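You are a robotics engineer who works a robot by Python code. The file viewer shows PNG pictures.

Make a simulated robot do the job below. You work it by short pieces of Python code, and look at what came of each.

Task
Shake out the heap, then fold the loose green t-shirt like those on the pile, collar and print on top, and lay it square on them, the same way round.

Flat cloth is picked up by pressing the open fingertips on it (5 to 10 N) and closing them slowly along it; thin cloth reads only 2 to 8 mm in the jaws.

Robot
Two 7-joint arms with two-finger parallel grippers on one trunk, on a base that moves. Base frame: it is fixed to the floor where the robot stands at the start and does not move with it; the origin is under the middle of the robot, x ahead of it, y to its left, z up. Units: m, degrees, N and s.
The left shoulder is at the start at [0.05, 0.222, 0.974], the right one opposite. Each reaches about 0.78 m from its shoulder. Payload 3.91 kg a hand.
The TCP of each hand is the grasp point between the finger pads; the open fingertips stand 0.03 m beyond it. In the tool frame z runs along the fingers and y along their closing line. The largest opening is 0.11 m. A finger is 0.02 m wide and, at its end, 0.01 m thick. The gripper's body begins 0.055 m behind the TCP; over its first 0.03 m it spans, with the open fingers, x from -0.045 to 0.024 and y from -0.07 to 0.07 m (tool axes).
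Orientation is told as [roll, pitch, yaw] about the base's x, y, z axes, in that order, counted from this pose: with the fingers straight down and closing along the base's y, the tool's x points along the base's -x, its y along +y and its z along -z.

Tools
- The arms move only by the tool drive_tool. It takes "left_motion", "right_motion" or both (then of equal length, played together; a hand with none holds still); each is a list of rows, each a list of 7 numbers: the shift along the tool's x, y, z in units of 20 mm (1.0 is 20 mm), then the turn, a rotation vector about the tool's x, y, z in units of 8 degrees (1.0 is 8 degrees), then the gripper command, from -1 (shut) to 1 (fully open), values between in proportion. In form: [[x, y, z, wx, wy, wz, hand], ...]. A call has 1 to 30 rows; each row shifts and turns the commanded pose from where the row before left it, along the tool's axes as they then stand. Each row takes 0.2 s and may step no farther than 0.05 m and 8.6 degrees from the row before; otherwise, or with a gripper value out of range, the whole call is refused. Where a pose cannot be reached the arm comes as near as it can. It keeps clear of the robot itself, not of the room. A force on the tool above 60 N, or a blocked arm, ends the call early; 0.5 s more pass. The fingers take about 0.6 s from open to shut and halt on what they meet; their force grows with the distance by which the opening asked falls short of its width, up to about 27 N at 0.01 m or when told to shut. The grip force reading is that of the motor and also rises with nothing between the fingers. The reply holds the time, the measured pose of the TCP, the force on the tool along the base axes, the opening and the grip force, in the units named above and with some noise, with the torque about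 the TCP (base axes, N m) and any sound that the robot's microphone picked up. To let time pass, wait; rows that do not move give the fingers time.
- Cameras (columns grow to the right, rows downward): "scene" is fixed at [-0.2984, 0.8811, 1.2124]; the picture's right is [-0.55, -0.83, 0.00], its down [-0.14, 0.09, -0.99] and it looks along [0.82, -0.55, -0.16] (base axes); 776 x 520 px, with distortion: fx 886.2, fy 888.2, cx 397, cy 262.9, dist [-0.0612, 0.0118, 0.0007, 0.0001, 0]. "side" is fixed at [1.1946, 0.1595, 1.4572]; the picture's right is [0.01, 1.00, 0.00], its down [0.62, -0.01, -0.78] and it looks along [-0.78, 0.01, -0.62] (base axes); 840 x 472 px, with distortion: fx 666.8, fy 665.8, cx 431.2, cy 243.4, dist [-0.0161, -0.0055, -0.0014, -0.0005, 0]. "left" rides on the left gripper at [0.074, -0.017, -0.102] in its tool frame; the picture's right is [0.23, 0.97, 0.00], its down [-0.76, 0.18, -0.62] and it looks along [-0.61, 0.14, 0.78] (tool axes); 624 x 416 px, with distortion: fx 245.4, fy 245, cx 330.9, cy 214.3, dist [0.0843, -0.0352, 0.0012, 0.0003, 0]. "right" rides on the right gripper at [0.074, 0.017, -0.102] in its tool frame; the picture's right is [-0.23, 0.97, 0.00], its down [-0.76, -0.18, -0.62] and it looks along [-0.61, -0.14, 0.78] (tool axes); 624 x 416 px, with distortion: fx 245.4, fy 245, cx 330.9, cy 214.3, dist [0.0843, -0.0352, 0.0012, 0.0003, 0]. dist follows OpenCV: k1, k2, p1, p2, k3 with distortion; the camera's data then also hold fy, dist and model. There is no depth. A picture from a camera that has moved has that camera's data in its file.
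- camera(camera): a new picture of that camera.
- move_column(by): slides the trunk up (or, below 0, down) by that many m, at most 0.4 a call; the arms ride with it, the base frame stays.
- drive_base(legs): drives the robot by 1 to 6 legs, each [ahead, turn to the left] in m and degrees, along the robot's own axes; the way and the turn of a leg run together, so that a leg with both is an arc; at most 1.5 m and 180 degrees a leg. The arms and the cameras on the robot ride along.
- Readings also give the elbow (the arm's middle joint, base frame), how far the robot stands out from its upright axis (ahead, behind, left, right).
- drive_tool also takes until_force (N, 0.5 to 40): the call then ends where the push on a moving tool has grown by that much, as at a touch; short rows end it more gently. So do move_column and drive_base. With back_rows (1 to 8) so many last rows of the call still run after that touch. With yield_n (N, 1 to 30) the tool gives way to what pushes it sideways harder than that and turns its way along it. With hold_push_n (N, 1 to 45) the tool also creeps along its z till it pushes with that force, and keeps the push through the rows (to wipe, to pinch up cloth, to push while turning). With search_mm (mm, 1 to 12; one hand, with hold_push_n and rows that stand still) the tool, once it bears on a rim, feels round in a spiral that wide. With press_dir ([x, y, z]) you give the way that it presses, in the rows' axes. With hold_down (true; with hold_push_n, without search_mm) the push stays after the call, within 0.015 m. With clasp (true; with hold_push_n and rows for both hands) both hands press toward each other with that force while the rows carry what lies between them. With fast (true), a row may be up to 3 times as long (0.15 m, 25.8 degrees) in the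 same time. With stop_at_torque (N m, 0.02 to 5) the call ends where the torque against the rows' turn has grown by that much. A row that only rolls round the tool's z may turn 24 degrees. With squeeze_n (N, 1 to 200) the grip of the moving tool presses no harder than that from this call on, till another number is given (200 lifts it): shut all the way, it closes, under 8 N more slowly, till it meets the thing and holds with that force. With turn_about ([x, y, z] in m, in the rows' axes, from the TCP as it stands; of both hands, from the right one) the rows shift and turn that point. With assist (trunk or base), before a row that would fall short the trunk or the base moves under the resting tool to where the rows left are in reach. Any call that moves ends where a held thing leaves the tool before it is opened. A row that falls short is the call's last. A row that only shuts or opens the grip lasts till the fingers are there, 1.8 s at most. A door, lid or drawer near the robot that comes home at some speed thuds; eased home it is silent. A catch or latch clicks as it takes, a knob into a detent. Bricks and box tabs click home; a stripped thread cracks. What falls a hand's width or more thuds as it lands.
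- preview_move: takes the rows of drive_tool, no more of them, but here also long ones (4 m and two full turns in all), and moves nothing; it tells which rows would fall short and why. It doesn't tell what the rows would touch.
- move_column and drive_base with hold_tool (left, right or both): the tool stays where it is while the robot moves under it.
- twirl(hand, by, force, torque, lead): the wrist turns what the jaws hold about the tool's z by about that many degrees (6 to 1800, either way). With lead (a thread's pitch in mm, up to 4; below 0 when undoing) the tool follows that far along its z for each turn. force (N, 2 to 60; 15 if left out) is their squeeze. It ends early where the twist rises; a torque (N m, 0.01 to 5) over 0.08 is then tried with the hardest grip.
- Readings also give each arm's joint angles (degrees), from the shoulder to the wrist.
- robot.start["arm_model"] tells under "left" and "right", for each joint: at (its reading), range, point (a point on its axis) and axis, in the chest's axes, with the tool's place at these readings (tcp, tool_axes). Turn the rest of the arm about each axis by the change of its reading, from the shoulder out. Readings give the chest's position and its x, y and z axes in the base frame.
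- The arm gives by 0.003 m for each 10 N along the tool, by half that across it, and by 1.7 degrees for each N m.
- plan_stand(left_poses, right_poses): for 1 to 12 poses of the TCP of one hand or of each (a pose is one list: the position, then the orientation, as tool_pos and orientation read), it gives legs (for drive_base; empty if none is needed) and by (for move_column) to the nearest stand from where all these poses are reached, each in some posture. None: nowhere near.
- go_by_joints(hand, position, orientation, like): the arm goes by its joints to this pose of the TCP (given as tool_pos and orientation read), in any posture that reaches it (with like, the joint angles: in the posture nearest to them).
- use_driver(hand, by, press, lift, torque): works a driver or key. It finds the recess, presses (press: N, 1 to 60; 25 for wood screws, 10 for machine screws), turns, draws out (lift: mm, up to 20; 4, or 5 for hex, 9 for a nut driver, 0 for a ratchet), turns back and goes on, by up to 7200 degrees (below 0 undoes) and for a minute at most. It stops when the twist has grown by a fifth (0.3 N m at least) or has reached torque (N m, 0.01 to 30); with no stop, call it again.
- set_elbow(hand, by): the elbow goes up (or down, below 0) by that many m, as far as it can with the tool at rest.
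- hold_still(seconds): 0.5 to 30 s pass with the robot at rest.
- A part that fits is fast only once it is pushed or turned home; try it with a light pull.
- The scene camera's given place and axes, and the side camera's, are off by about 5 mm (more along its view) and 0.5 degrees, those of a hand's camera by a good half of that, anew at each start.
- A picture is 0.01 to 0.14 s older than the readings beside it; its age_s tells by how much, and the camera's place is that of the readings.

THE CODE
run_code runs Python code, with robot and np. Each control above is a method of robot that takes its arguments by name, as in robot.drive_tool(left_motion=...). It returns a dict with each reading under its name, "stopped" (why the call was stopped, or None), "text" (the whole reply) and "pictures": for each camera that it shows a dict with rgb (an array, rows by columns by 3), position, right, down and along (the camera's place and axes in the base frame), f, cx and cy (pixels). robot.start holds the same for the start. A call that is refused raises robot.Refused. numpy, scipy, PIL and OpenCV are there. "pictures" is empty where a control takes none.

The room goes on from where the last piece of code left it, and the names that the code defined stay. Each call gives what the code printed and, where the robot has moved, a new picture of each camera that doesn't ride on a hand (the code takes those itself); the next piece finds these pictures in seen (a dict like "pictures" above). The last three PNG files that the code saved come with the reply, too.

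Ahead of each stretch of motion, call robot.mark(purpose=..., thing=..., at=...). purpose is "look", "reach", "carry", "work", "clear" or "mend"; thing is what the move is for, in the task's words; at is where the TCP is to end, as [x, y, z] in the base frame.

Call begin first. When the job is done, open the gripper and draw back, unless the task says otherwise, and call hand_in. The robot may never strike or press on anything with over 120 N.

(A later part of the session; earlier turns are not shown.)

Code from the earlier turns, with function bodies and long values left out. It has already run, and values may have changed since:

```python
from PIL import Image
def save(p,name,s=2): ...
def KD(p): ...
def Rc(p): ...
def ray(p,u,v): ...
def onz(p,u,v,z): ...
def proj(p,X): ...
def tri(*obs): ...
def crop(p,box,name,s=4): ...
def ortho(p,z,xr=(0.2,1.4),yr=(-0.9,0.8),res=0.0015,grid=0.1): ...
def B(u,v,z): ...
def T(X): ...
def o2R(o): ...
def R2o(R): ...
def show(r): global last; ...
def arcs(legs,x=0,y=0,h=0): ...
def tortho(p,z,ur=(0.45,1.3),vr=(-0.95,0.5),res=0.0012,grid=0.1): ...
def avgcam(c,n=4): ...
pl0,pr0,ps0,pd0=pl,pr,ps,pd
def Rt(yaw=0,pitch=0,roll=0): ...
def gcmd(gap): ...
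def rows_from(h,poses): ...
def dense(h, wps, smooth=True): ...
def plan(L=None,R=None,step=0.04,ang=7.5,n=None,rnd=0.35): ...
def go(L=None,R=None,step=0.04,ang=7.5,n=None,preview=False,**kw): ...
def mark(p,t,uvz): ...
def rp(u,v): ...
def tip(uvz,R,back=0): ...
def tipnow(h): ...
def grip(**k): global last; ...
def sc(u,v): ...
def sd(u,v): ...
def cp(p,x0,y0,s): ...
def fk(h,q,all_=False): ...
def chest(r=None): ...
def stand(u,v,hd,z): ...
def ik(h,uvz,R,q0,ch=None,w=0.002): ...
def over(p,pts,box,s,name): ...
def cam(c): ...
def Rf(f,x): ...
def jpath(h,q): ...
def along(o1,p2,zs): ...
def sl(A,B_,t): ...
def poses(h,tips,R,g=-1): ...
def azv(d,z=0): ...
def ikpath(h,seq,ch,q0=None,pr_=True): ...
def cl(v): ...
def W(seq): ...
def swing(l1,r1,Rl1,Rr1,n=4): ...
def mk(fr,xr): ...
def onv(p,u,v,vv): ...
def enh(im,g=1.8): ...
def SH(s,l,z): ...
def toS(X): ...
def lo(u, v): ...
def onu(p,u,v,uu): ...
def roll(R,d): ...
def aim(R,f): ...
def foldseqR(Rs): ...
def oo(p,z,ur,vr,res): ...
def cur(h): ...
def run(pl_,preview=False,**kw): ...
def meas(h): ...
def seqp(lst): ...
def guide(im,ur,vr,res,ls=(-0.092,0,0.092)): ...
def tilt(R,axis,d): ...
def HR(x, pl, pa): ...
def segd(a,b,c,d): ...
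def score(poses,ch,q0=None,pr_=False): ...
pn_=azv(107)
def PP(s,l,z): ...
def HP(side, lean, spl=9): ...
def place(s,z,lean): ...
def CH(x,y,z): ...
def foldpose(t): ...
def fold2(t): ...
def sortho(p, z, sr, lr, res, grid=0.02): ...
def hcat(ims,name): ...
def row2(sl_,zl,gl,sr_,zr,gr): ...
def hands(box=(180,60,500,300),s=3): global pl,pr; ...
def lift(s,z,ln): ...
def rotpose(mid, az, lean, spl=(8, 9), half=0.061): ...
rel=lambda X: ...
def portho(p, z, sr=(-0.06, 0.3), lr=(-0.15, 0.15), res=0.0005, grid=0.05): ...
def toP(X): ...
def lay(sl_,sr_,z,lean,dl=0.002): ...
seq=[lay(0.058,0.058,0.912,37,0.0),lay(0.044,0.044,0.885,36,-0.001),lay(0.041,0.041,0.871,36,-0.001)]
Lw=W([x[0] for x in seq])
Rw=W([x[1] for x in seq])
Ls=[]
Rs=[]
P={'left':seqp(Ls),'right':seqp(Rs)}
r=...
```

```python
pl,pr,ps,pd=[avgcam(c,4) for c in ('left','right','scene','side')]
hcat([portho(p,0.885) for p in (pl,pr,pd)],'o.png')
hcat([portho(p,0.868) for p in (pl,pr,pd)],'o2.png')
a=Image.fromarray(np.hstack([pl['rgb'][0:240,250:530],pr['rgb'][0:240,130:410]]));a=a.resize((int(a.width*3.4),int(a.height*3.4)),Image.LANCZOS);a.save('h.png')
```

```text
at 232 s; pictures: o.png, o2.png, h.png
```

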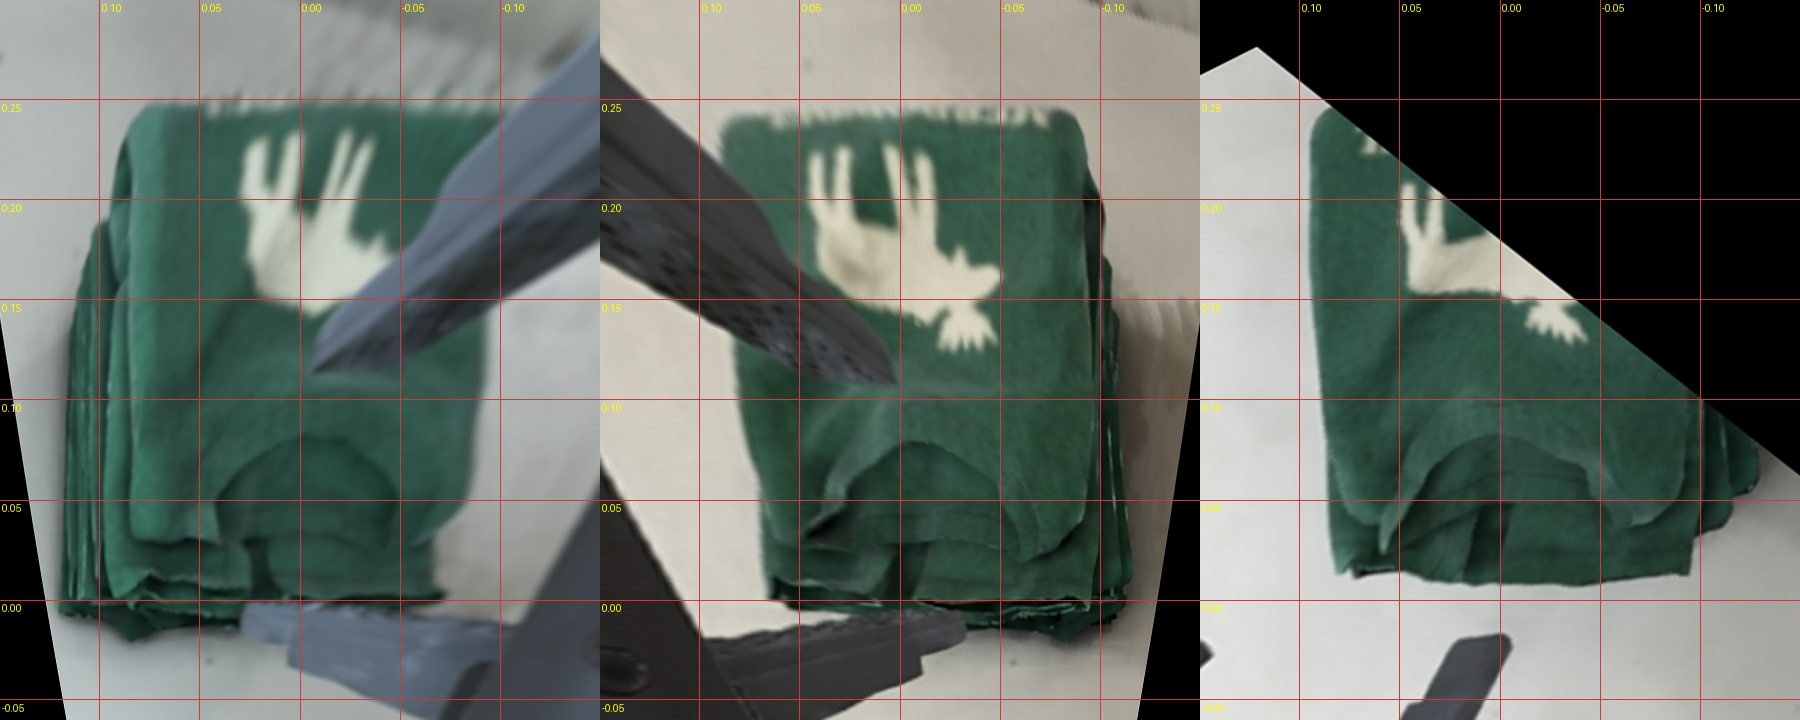

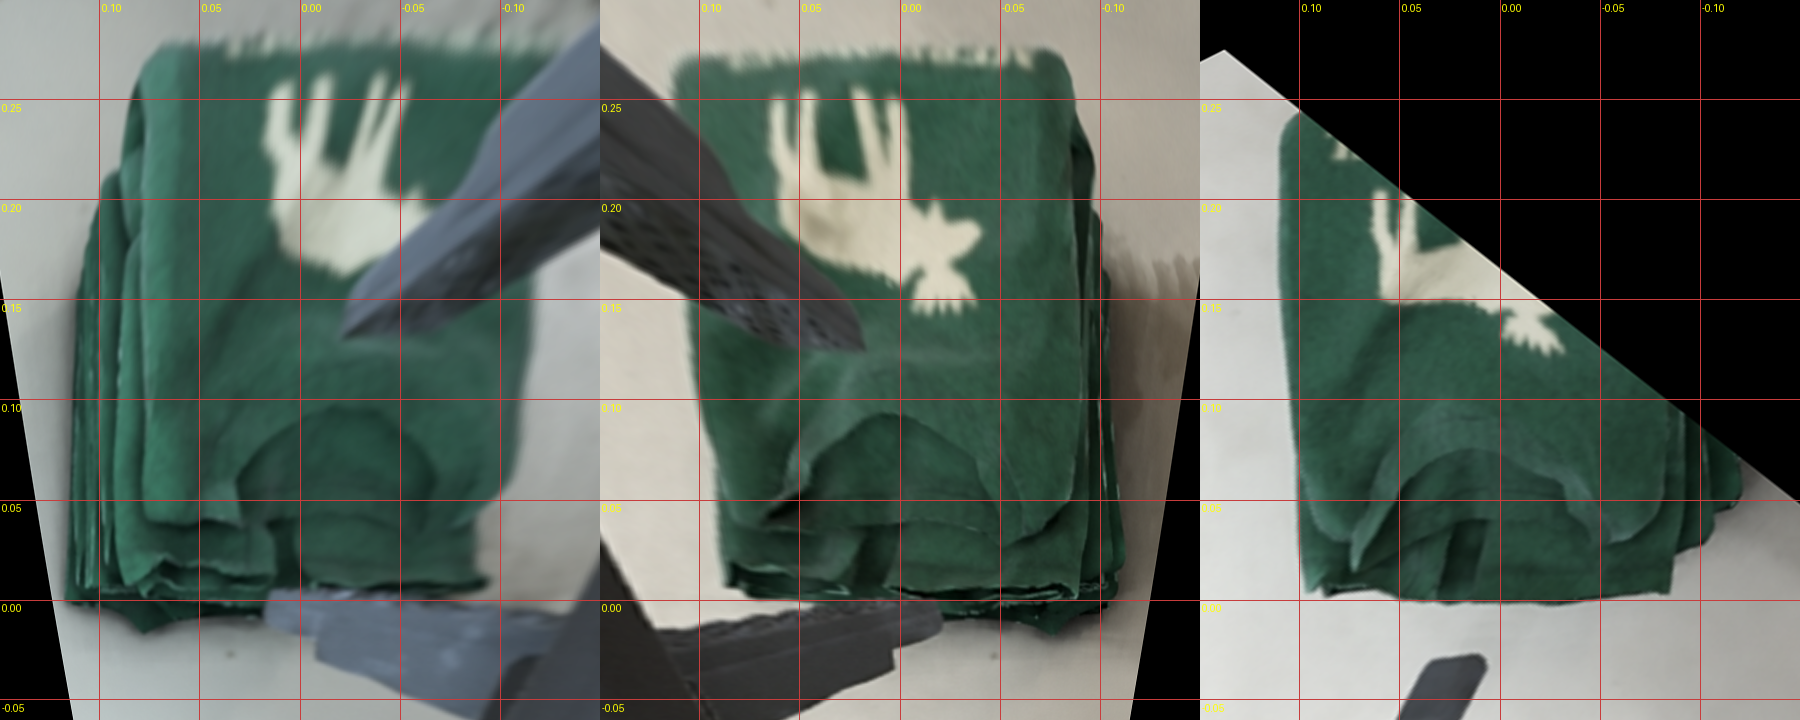

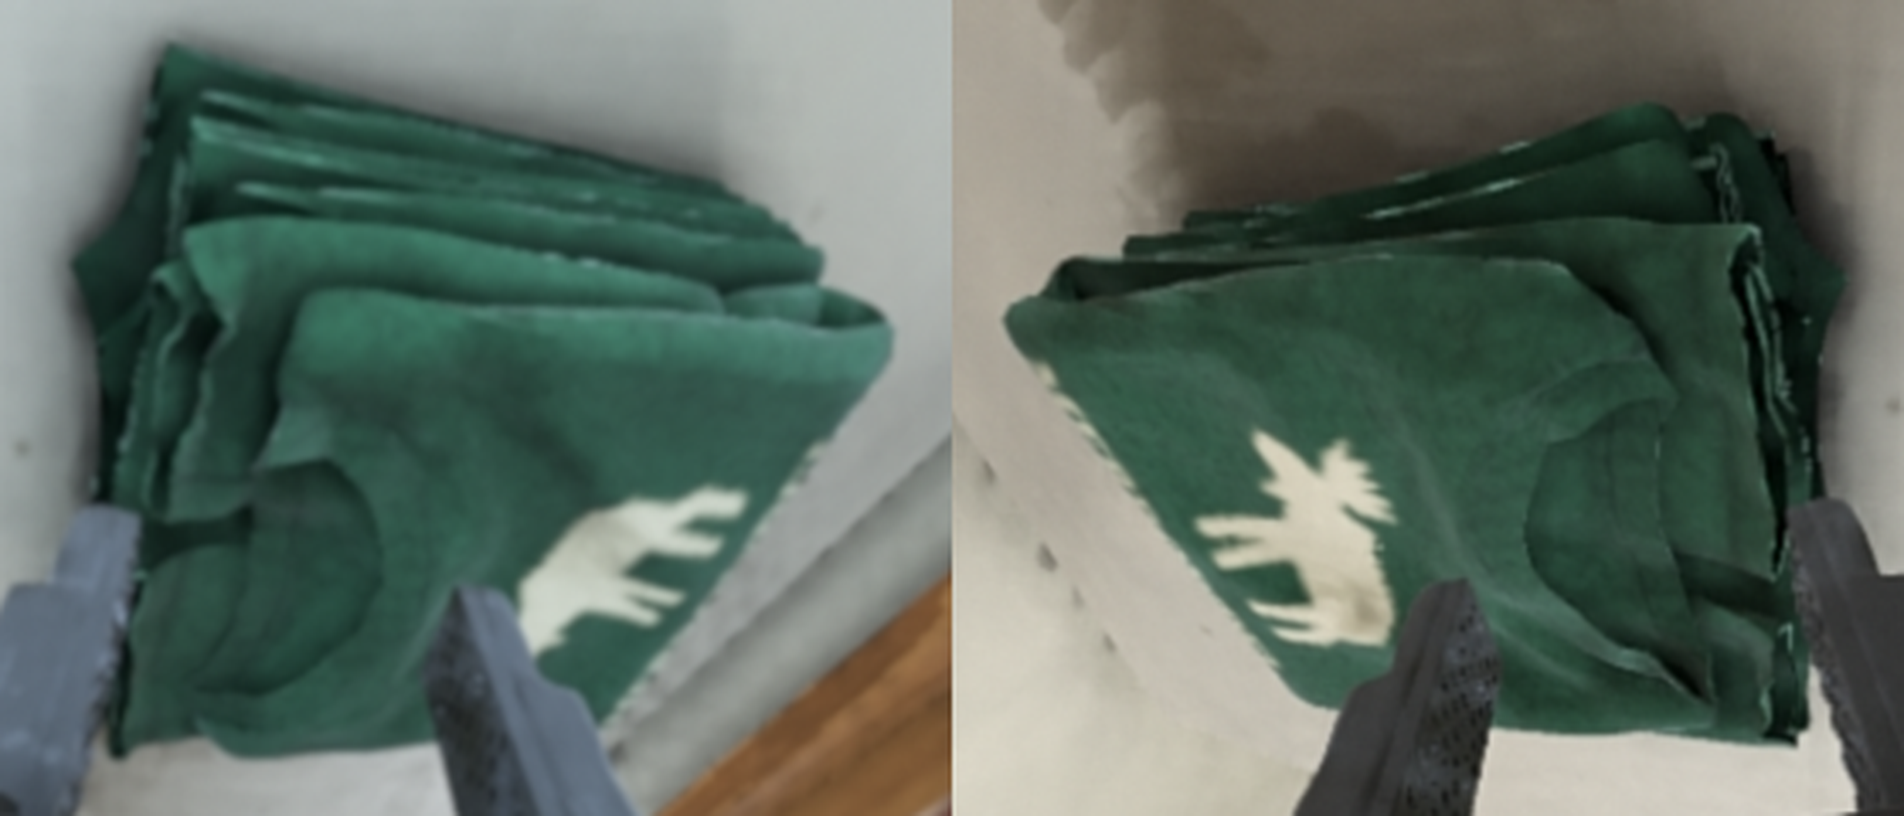

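```python
fl=cp(pl,250,0,3.4);fr_=cp(pr,130,0,3.4);fr=lambda u,v:fr_(u-952,v)
fs=cp(ps,130,280,4.5);fd=cp(pd,480,300,4)
crop(ps,(130,280,420,460),'s.png',4.5)
obs={'hind foot':[fl(745,497),fr(1252,637),fs(337,292),fd(1020,665)],
'fore foot':[fl(682,598),fr(1213,562),fs(410,254)],
'rump':[fl(590,515),fr(1388,642),fs(527,333),fd(835,527)],
'antler':[fr(1340,441),fs(683,277),fd(537,643)],
'collar tip L':[fl(258,468),fr(1705,700),fs(855,375),fd(482,208)],
'collar tip R':[fl(195,692),fr(1670,398),fs(980,347),fd(227,430)],
'hem L':[fl(187,232),fs(865,478),fd(505,155)],
'hem R':[fr(1755,228),fs(1088,328),fd(67,445)],
'fold L':[fl(893,335),fs(150,385)],
'fold R':[fr(1005,318),fs(500,198)]}
for k,o in obs.items():
    X,e=tri(*o);print(k,toP(T(X)),e)
a=Image.fromarray(np.vstack([ps0['rgb'][300:460,140:400],ps['rgb'][300:460,140:400]]));a.resize((260*4,320*4),Image.BICUBIC).save('s.png')
```

```text
hind foot [0.21  0.031 0.899] [0.0041, 0.0037, 0.0037, 0.0032]
fore foot [ 0.204 -0.007  0.902] [0.0023, 0.002, 0.0018]
rump [0.15  0.029 0.894] [0.0041, 0.0005, 0.0074, 0.0112]
antler [ 0.13  -0.048  0.89 ] [0.0031, 0.0023, 0.0031]
collar tip L [0.027 0.046 0.894] [0.0023, 0.0048, 0.002, 0.0056]
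collar tip R [ 0.029 -0.053  0.876] [0.0009, 0.0039, 0.0017, 0.0027]
hem L [0.006 0.089 0.878] [0.0021, 0.0029, 0.003]
hem R [ 0.005 -0.088  0.874] [0.0051, 0.0034, 0.0026]
fold L [0.239 0.083 0.884] [0.0017, 0.0017]
fold R [ 0.218 -0.093  0.899] [0.0015, 0.0015]
at 232 s; pictures: s.png
```

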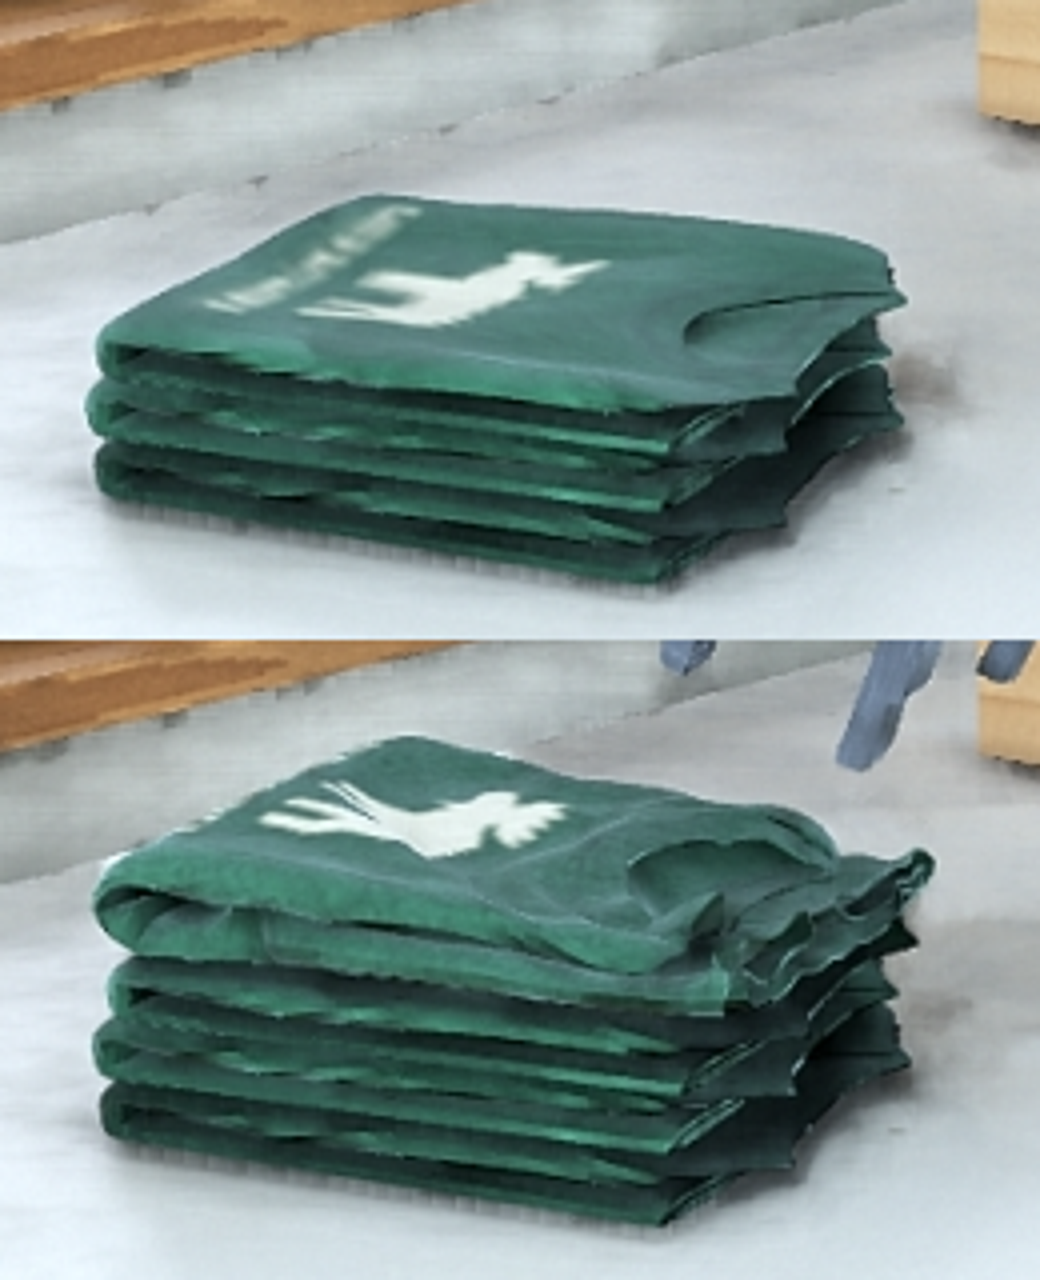

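```python
def lay2(s,z,ln,g): 
    a,b=lay(s,s,z,ln,0.0);return (tip(*a),a[1],g),(tip(*b),b[1],g)
seq=[lay2(0.048,0.925,14,-0.9),lay2(0.062,0.895,8,-1),lay2(0.062,0.873,8,-1)]
Lw=[x[0] for x in seq];Rw=[x[1] for x in seq]
r=go(Lw,Rw,step=0.016,ang=4,preview=True)
if 'every row' in r['text']:
    mark('work','folded green t-shirt: smooth the collar end flat',lay2(0.04,0.868,8,-1)[0][0])
    r=go(Lw,Rw,step=0.016,ang=4)
    print(toP(meas('left')),toP(meas('right')))
    hands((130,30,550,330),2.3);ps=cam('scene');crop(ps,(130,280,420,460),'s.png',4.5);crop(cam('side'),(480,300,780,472),'d.png',4)
```

```text
every row is in reach
t 233.9 stopped None base [0.4238, -0.1152, 41.7] chest z 1.1114
  left uvz [0.778 0.129 0.902] ori [8.4, -8.1, -54.3] F [1.0, 0.2, 3.3] gap 0.0 gf 20.2 q [93.7, 41.7, -100.0, 84.7, 95.1, -71.3, -53.4]
  right uvz [0.816 0.004 0.903] ori [-8.3, -8.9, 128.6] F [-0.2, 1.5, 3.5] gap 0.0 gf 21.0 q [71.4, -2.4, -63.7, 64.7, -122.5, 92.9, 152.3]
   left joints allow a turn about the tool's z of [110.0, -230.0]
   right joints allow a turn about the tool's z of [20.0, -330.0]
[0.061 0.061 0.873] [ 0.062 -0.061  0.874]
at 234 s; pictures: scene, side, h.png, s.png, d.png
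```

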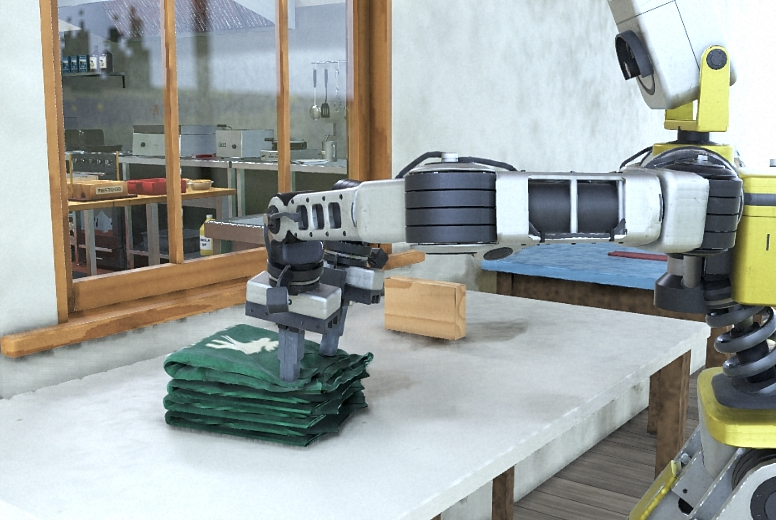

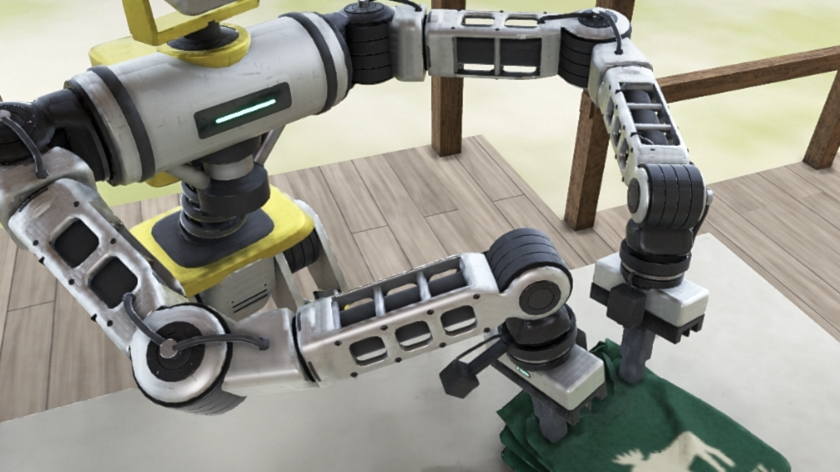

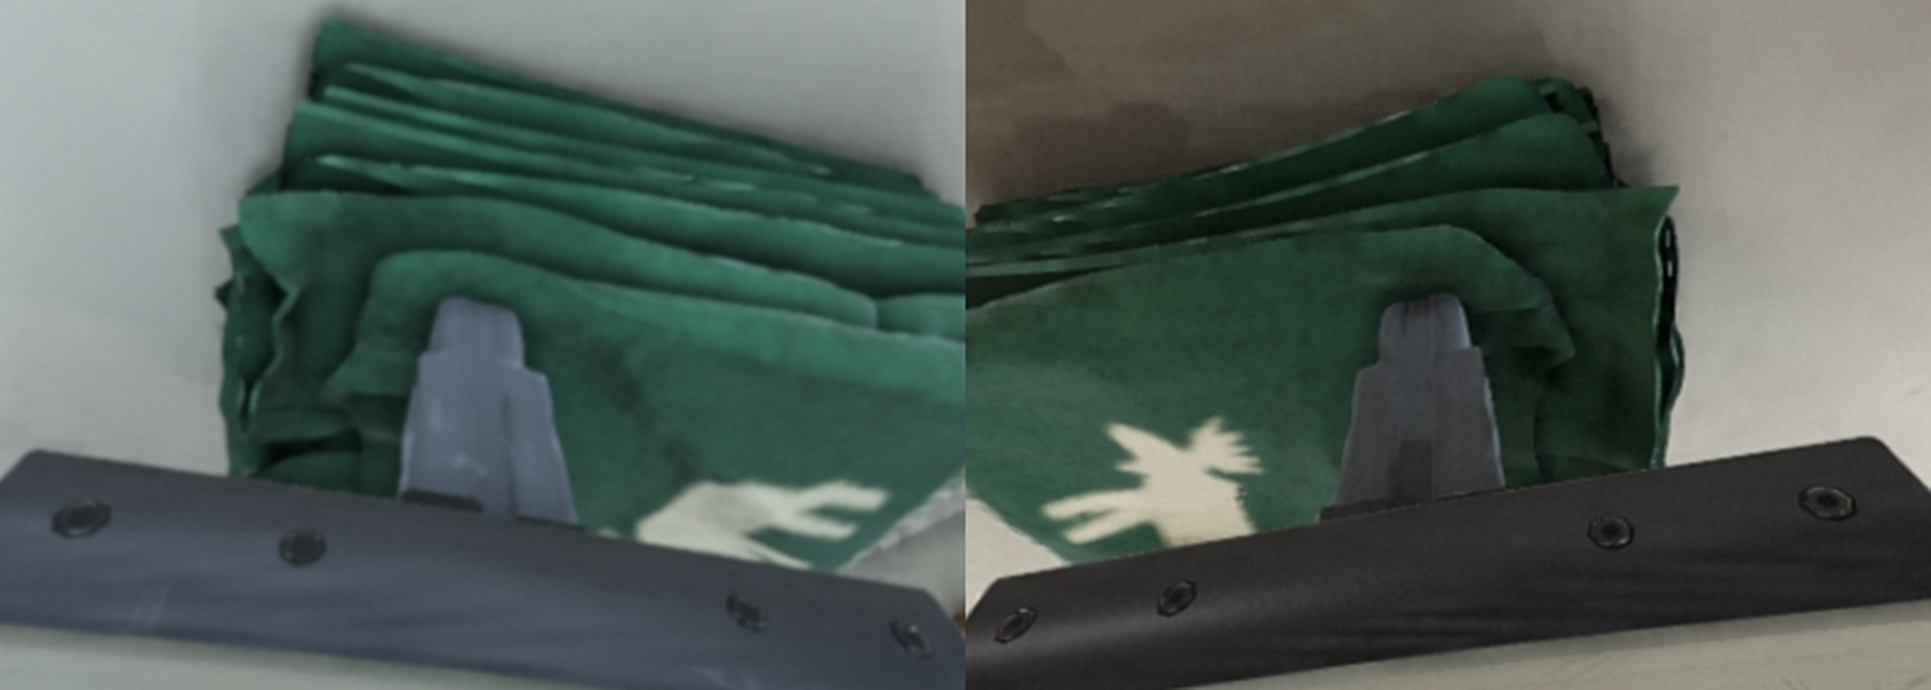

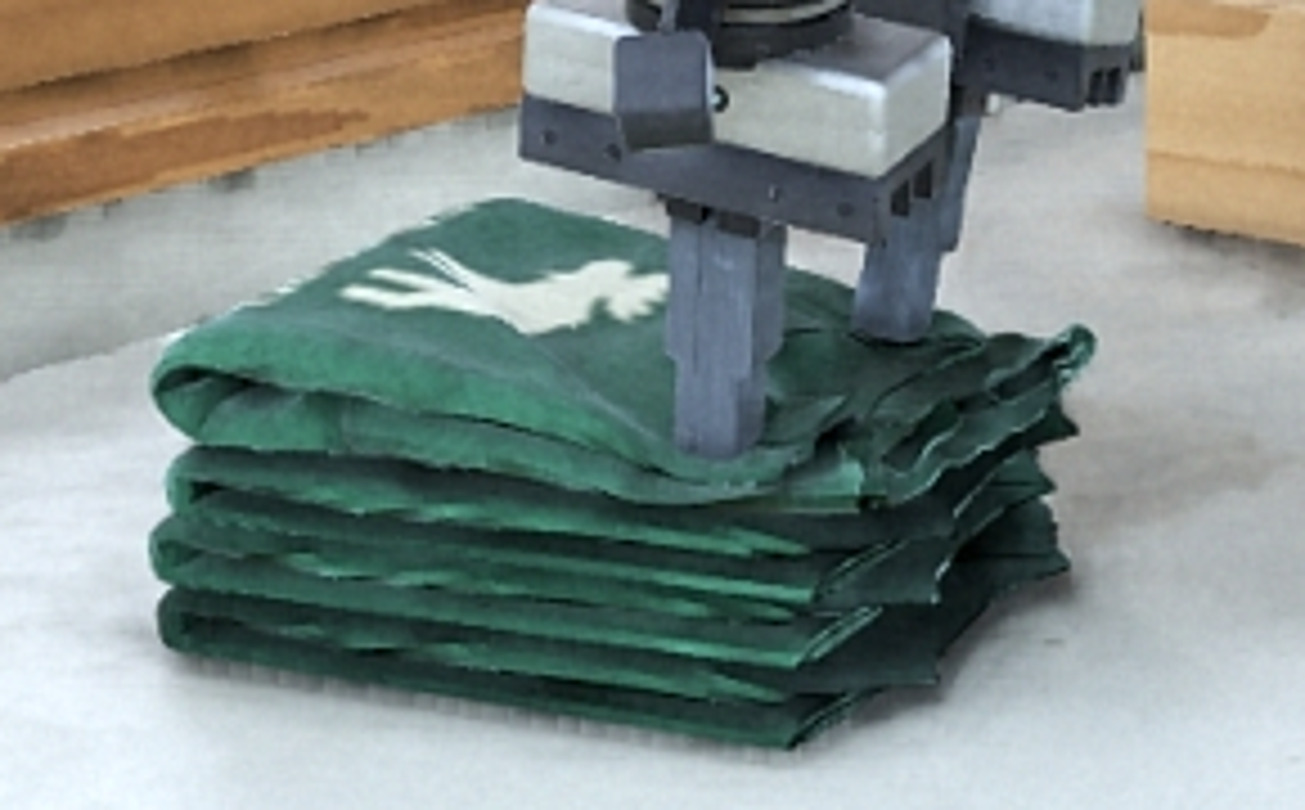

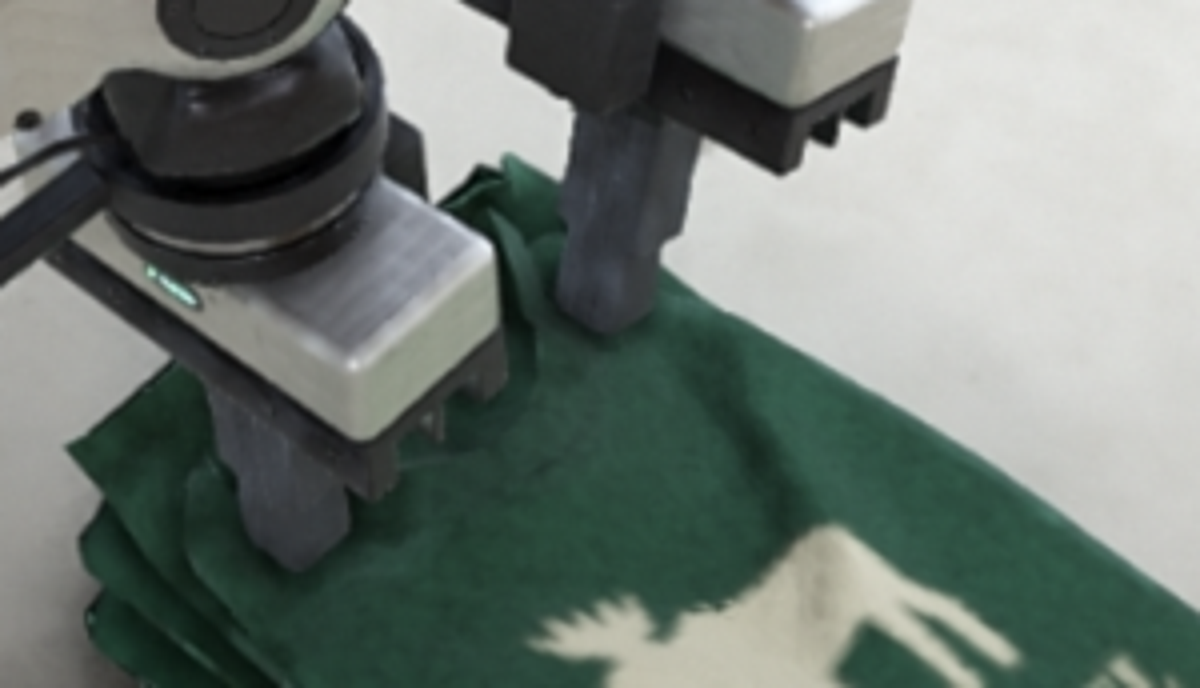

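```python
seq=[lay2(0.050,0.872,8,-1)]
r=go([x[0] for x in seq],[x[1] for x in seq],n=3)
print(toP(meas('left')),toP(meas('right')))
hands((130,30,550,330),2.3);ps=cam('scene');crop(ps,(130,280,420,460),'s.png',4.5);crop(cam('side'),(480,300,780,472),'d.png',4)
```

```text
t 235.0 stopped None base [0.4238, -0.1152, 41.7] chest z 1.1108
  left uvz [0.768 0.126 0.901] ori [8.6, -8.0, -54.3] F [2.3, 2.6, 5.3] gap 0.0 gf 19.5 q [95.3, 43.3, -102.2, 88.1, 95.2, -69.9, -51.8]
  right uvz [ 0.806 -0.001  0.901] ori [-8.4, -8.9, 128.5] F [0.4, 3.8, 2.8] gap 0.0 gf 21.2 q [70.3, -1.3, -64.0, 68.6, -122.7, 94.0, 154.7]
   left joints allow a turn about the tool's z of [120.0, -220.0]
   right joints allow a turn about the tool's z of [20.0, -330.0]
[0.052 0.061 0.872] [ 0.05  -0.062  0.872]
at 236 s; pictures: scene, side, h.png, s.png, d.png
```

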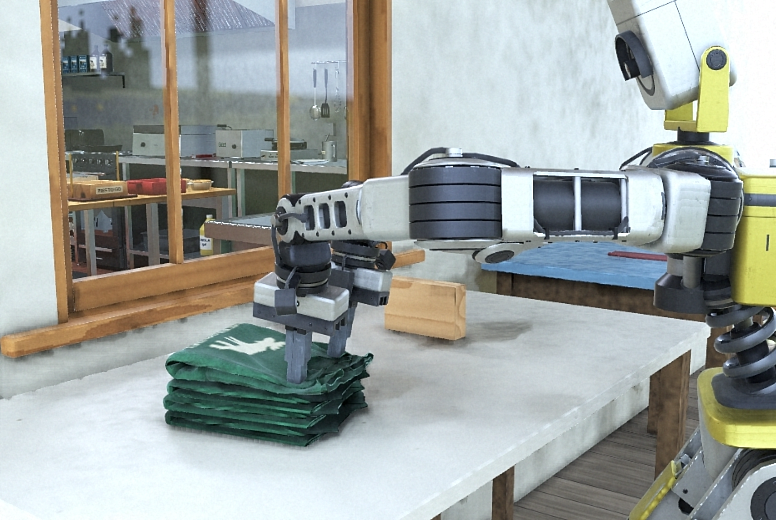

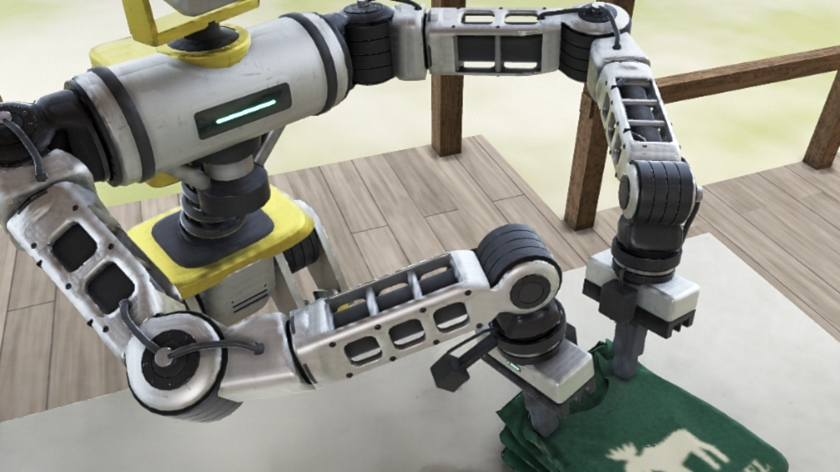

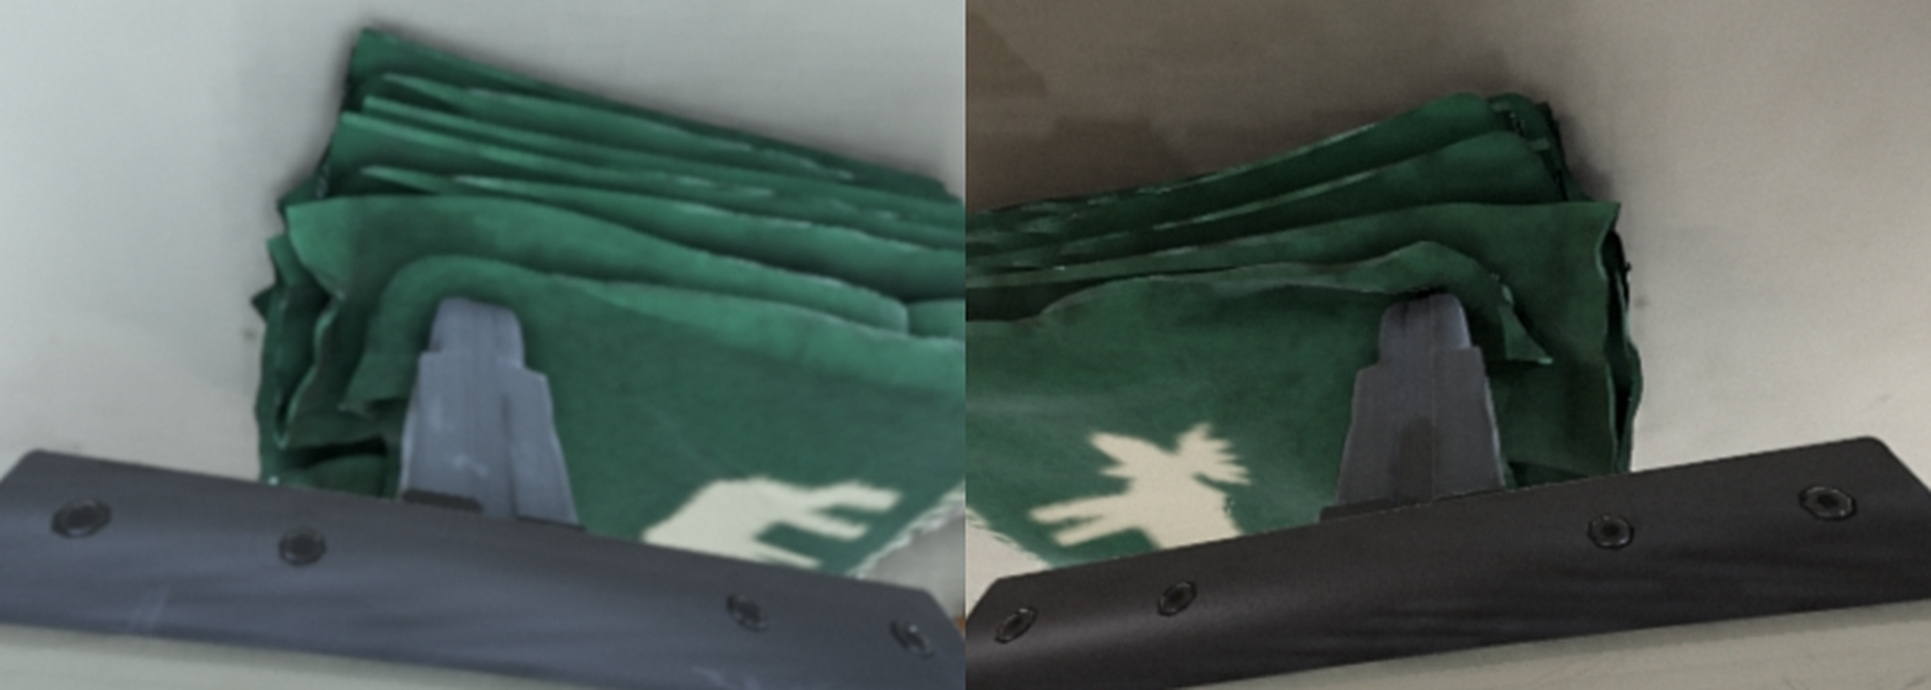

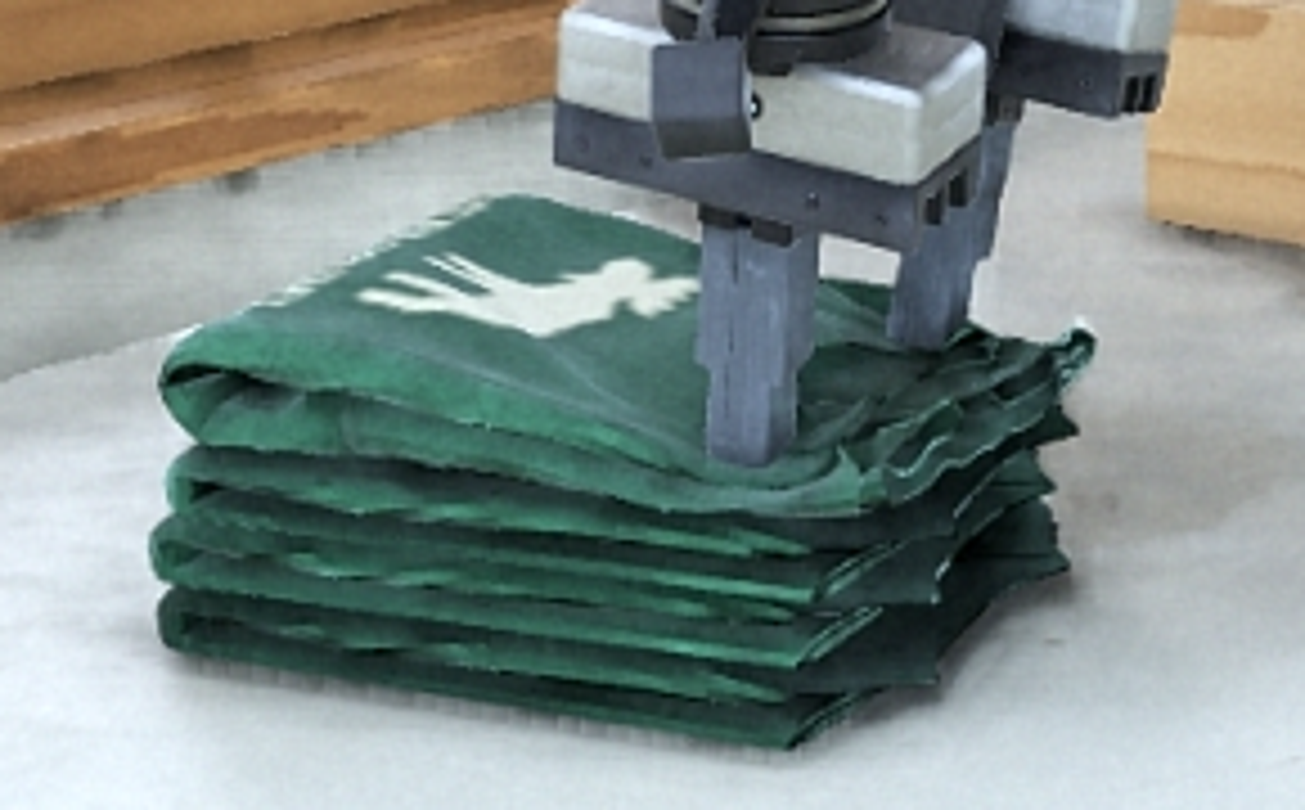

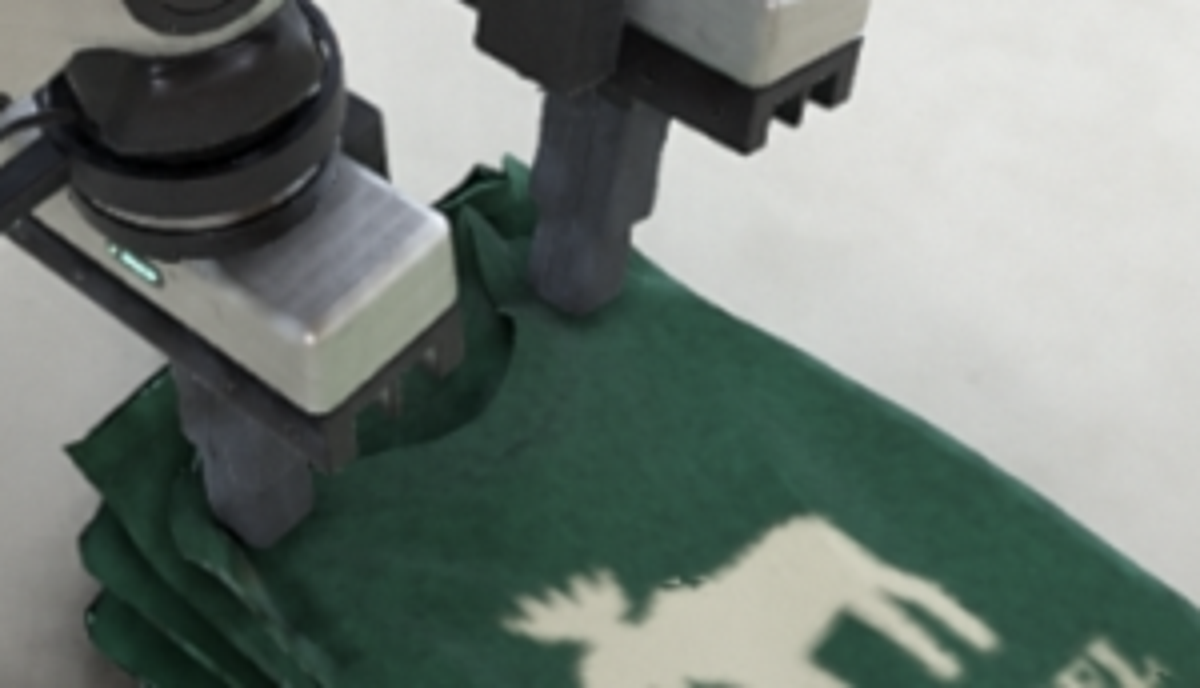

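```python
a,b=lay(0.037,0.037,0.8715,8,0.0)
a=(a[0]+pn_*0.002,a[1]);b=(b[0]-pn_*0.003-np.array([0,0,0.0005]),b[1])
r=go([(tip(*a),a[1],-1)],[(tip(*b),b[1],-1)],n=3)
print(toP(meas('left')),toP(meas('right')))
hands((130,30,550,330),2.3);ps=cam('scene');crop(ps,(130,280,420,460),'s.png',4.5);crop(cam('side'),(480,300,780,472),'d.png',4)
```

```text
t 240.0 stopped None base [0.4238, -0.1152, 41.7] chest z 1.1108
  left uvz [0.754 0.124 0.9  ] ori [8.5, -8.1, -54.3] F [1.5, 2.0, 3.2] gap 0.0 gf 19.4 q [95.4, 45.7, -102.2, 92.0, 94.3, -69.9, -50.1]
  right uvz [ 0.795 -0.007  0.9  ] ori [-8.4, -8.9, 128.5] F [0.0, 4.9, 3.7] gap 0.0 gf 20.5 q [69.2, 0.1, -64.3, 73.0, -122.8, 95.0, 157.1]
   left joints allow a turn about the tool's z of [120.0, -220.0]
   right joints allow a turn about the tool's z of [30.0, -330.0]
[0.037 0.063 0.871] [ 0.038 -0.065  0.871]
at 240 s; pictures: scene, side, h.png, s.png, d.png
```

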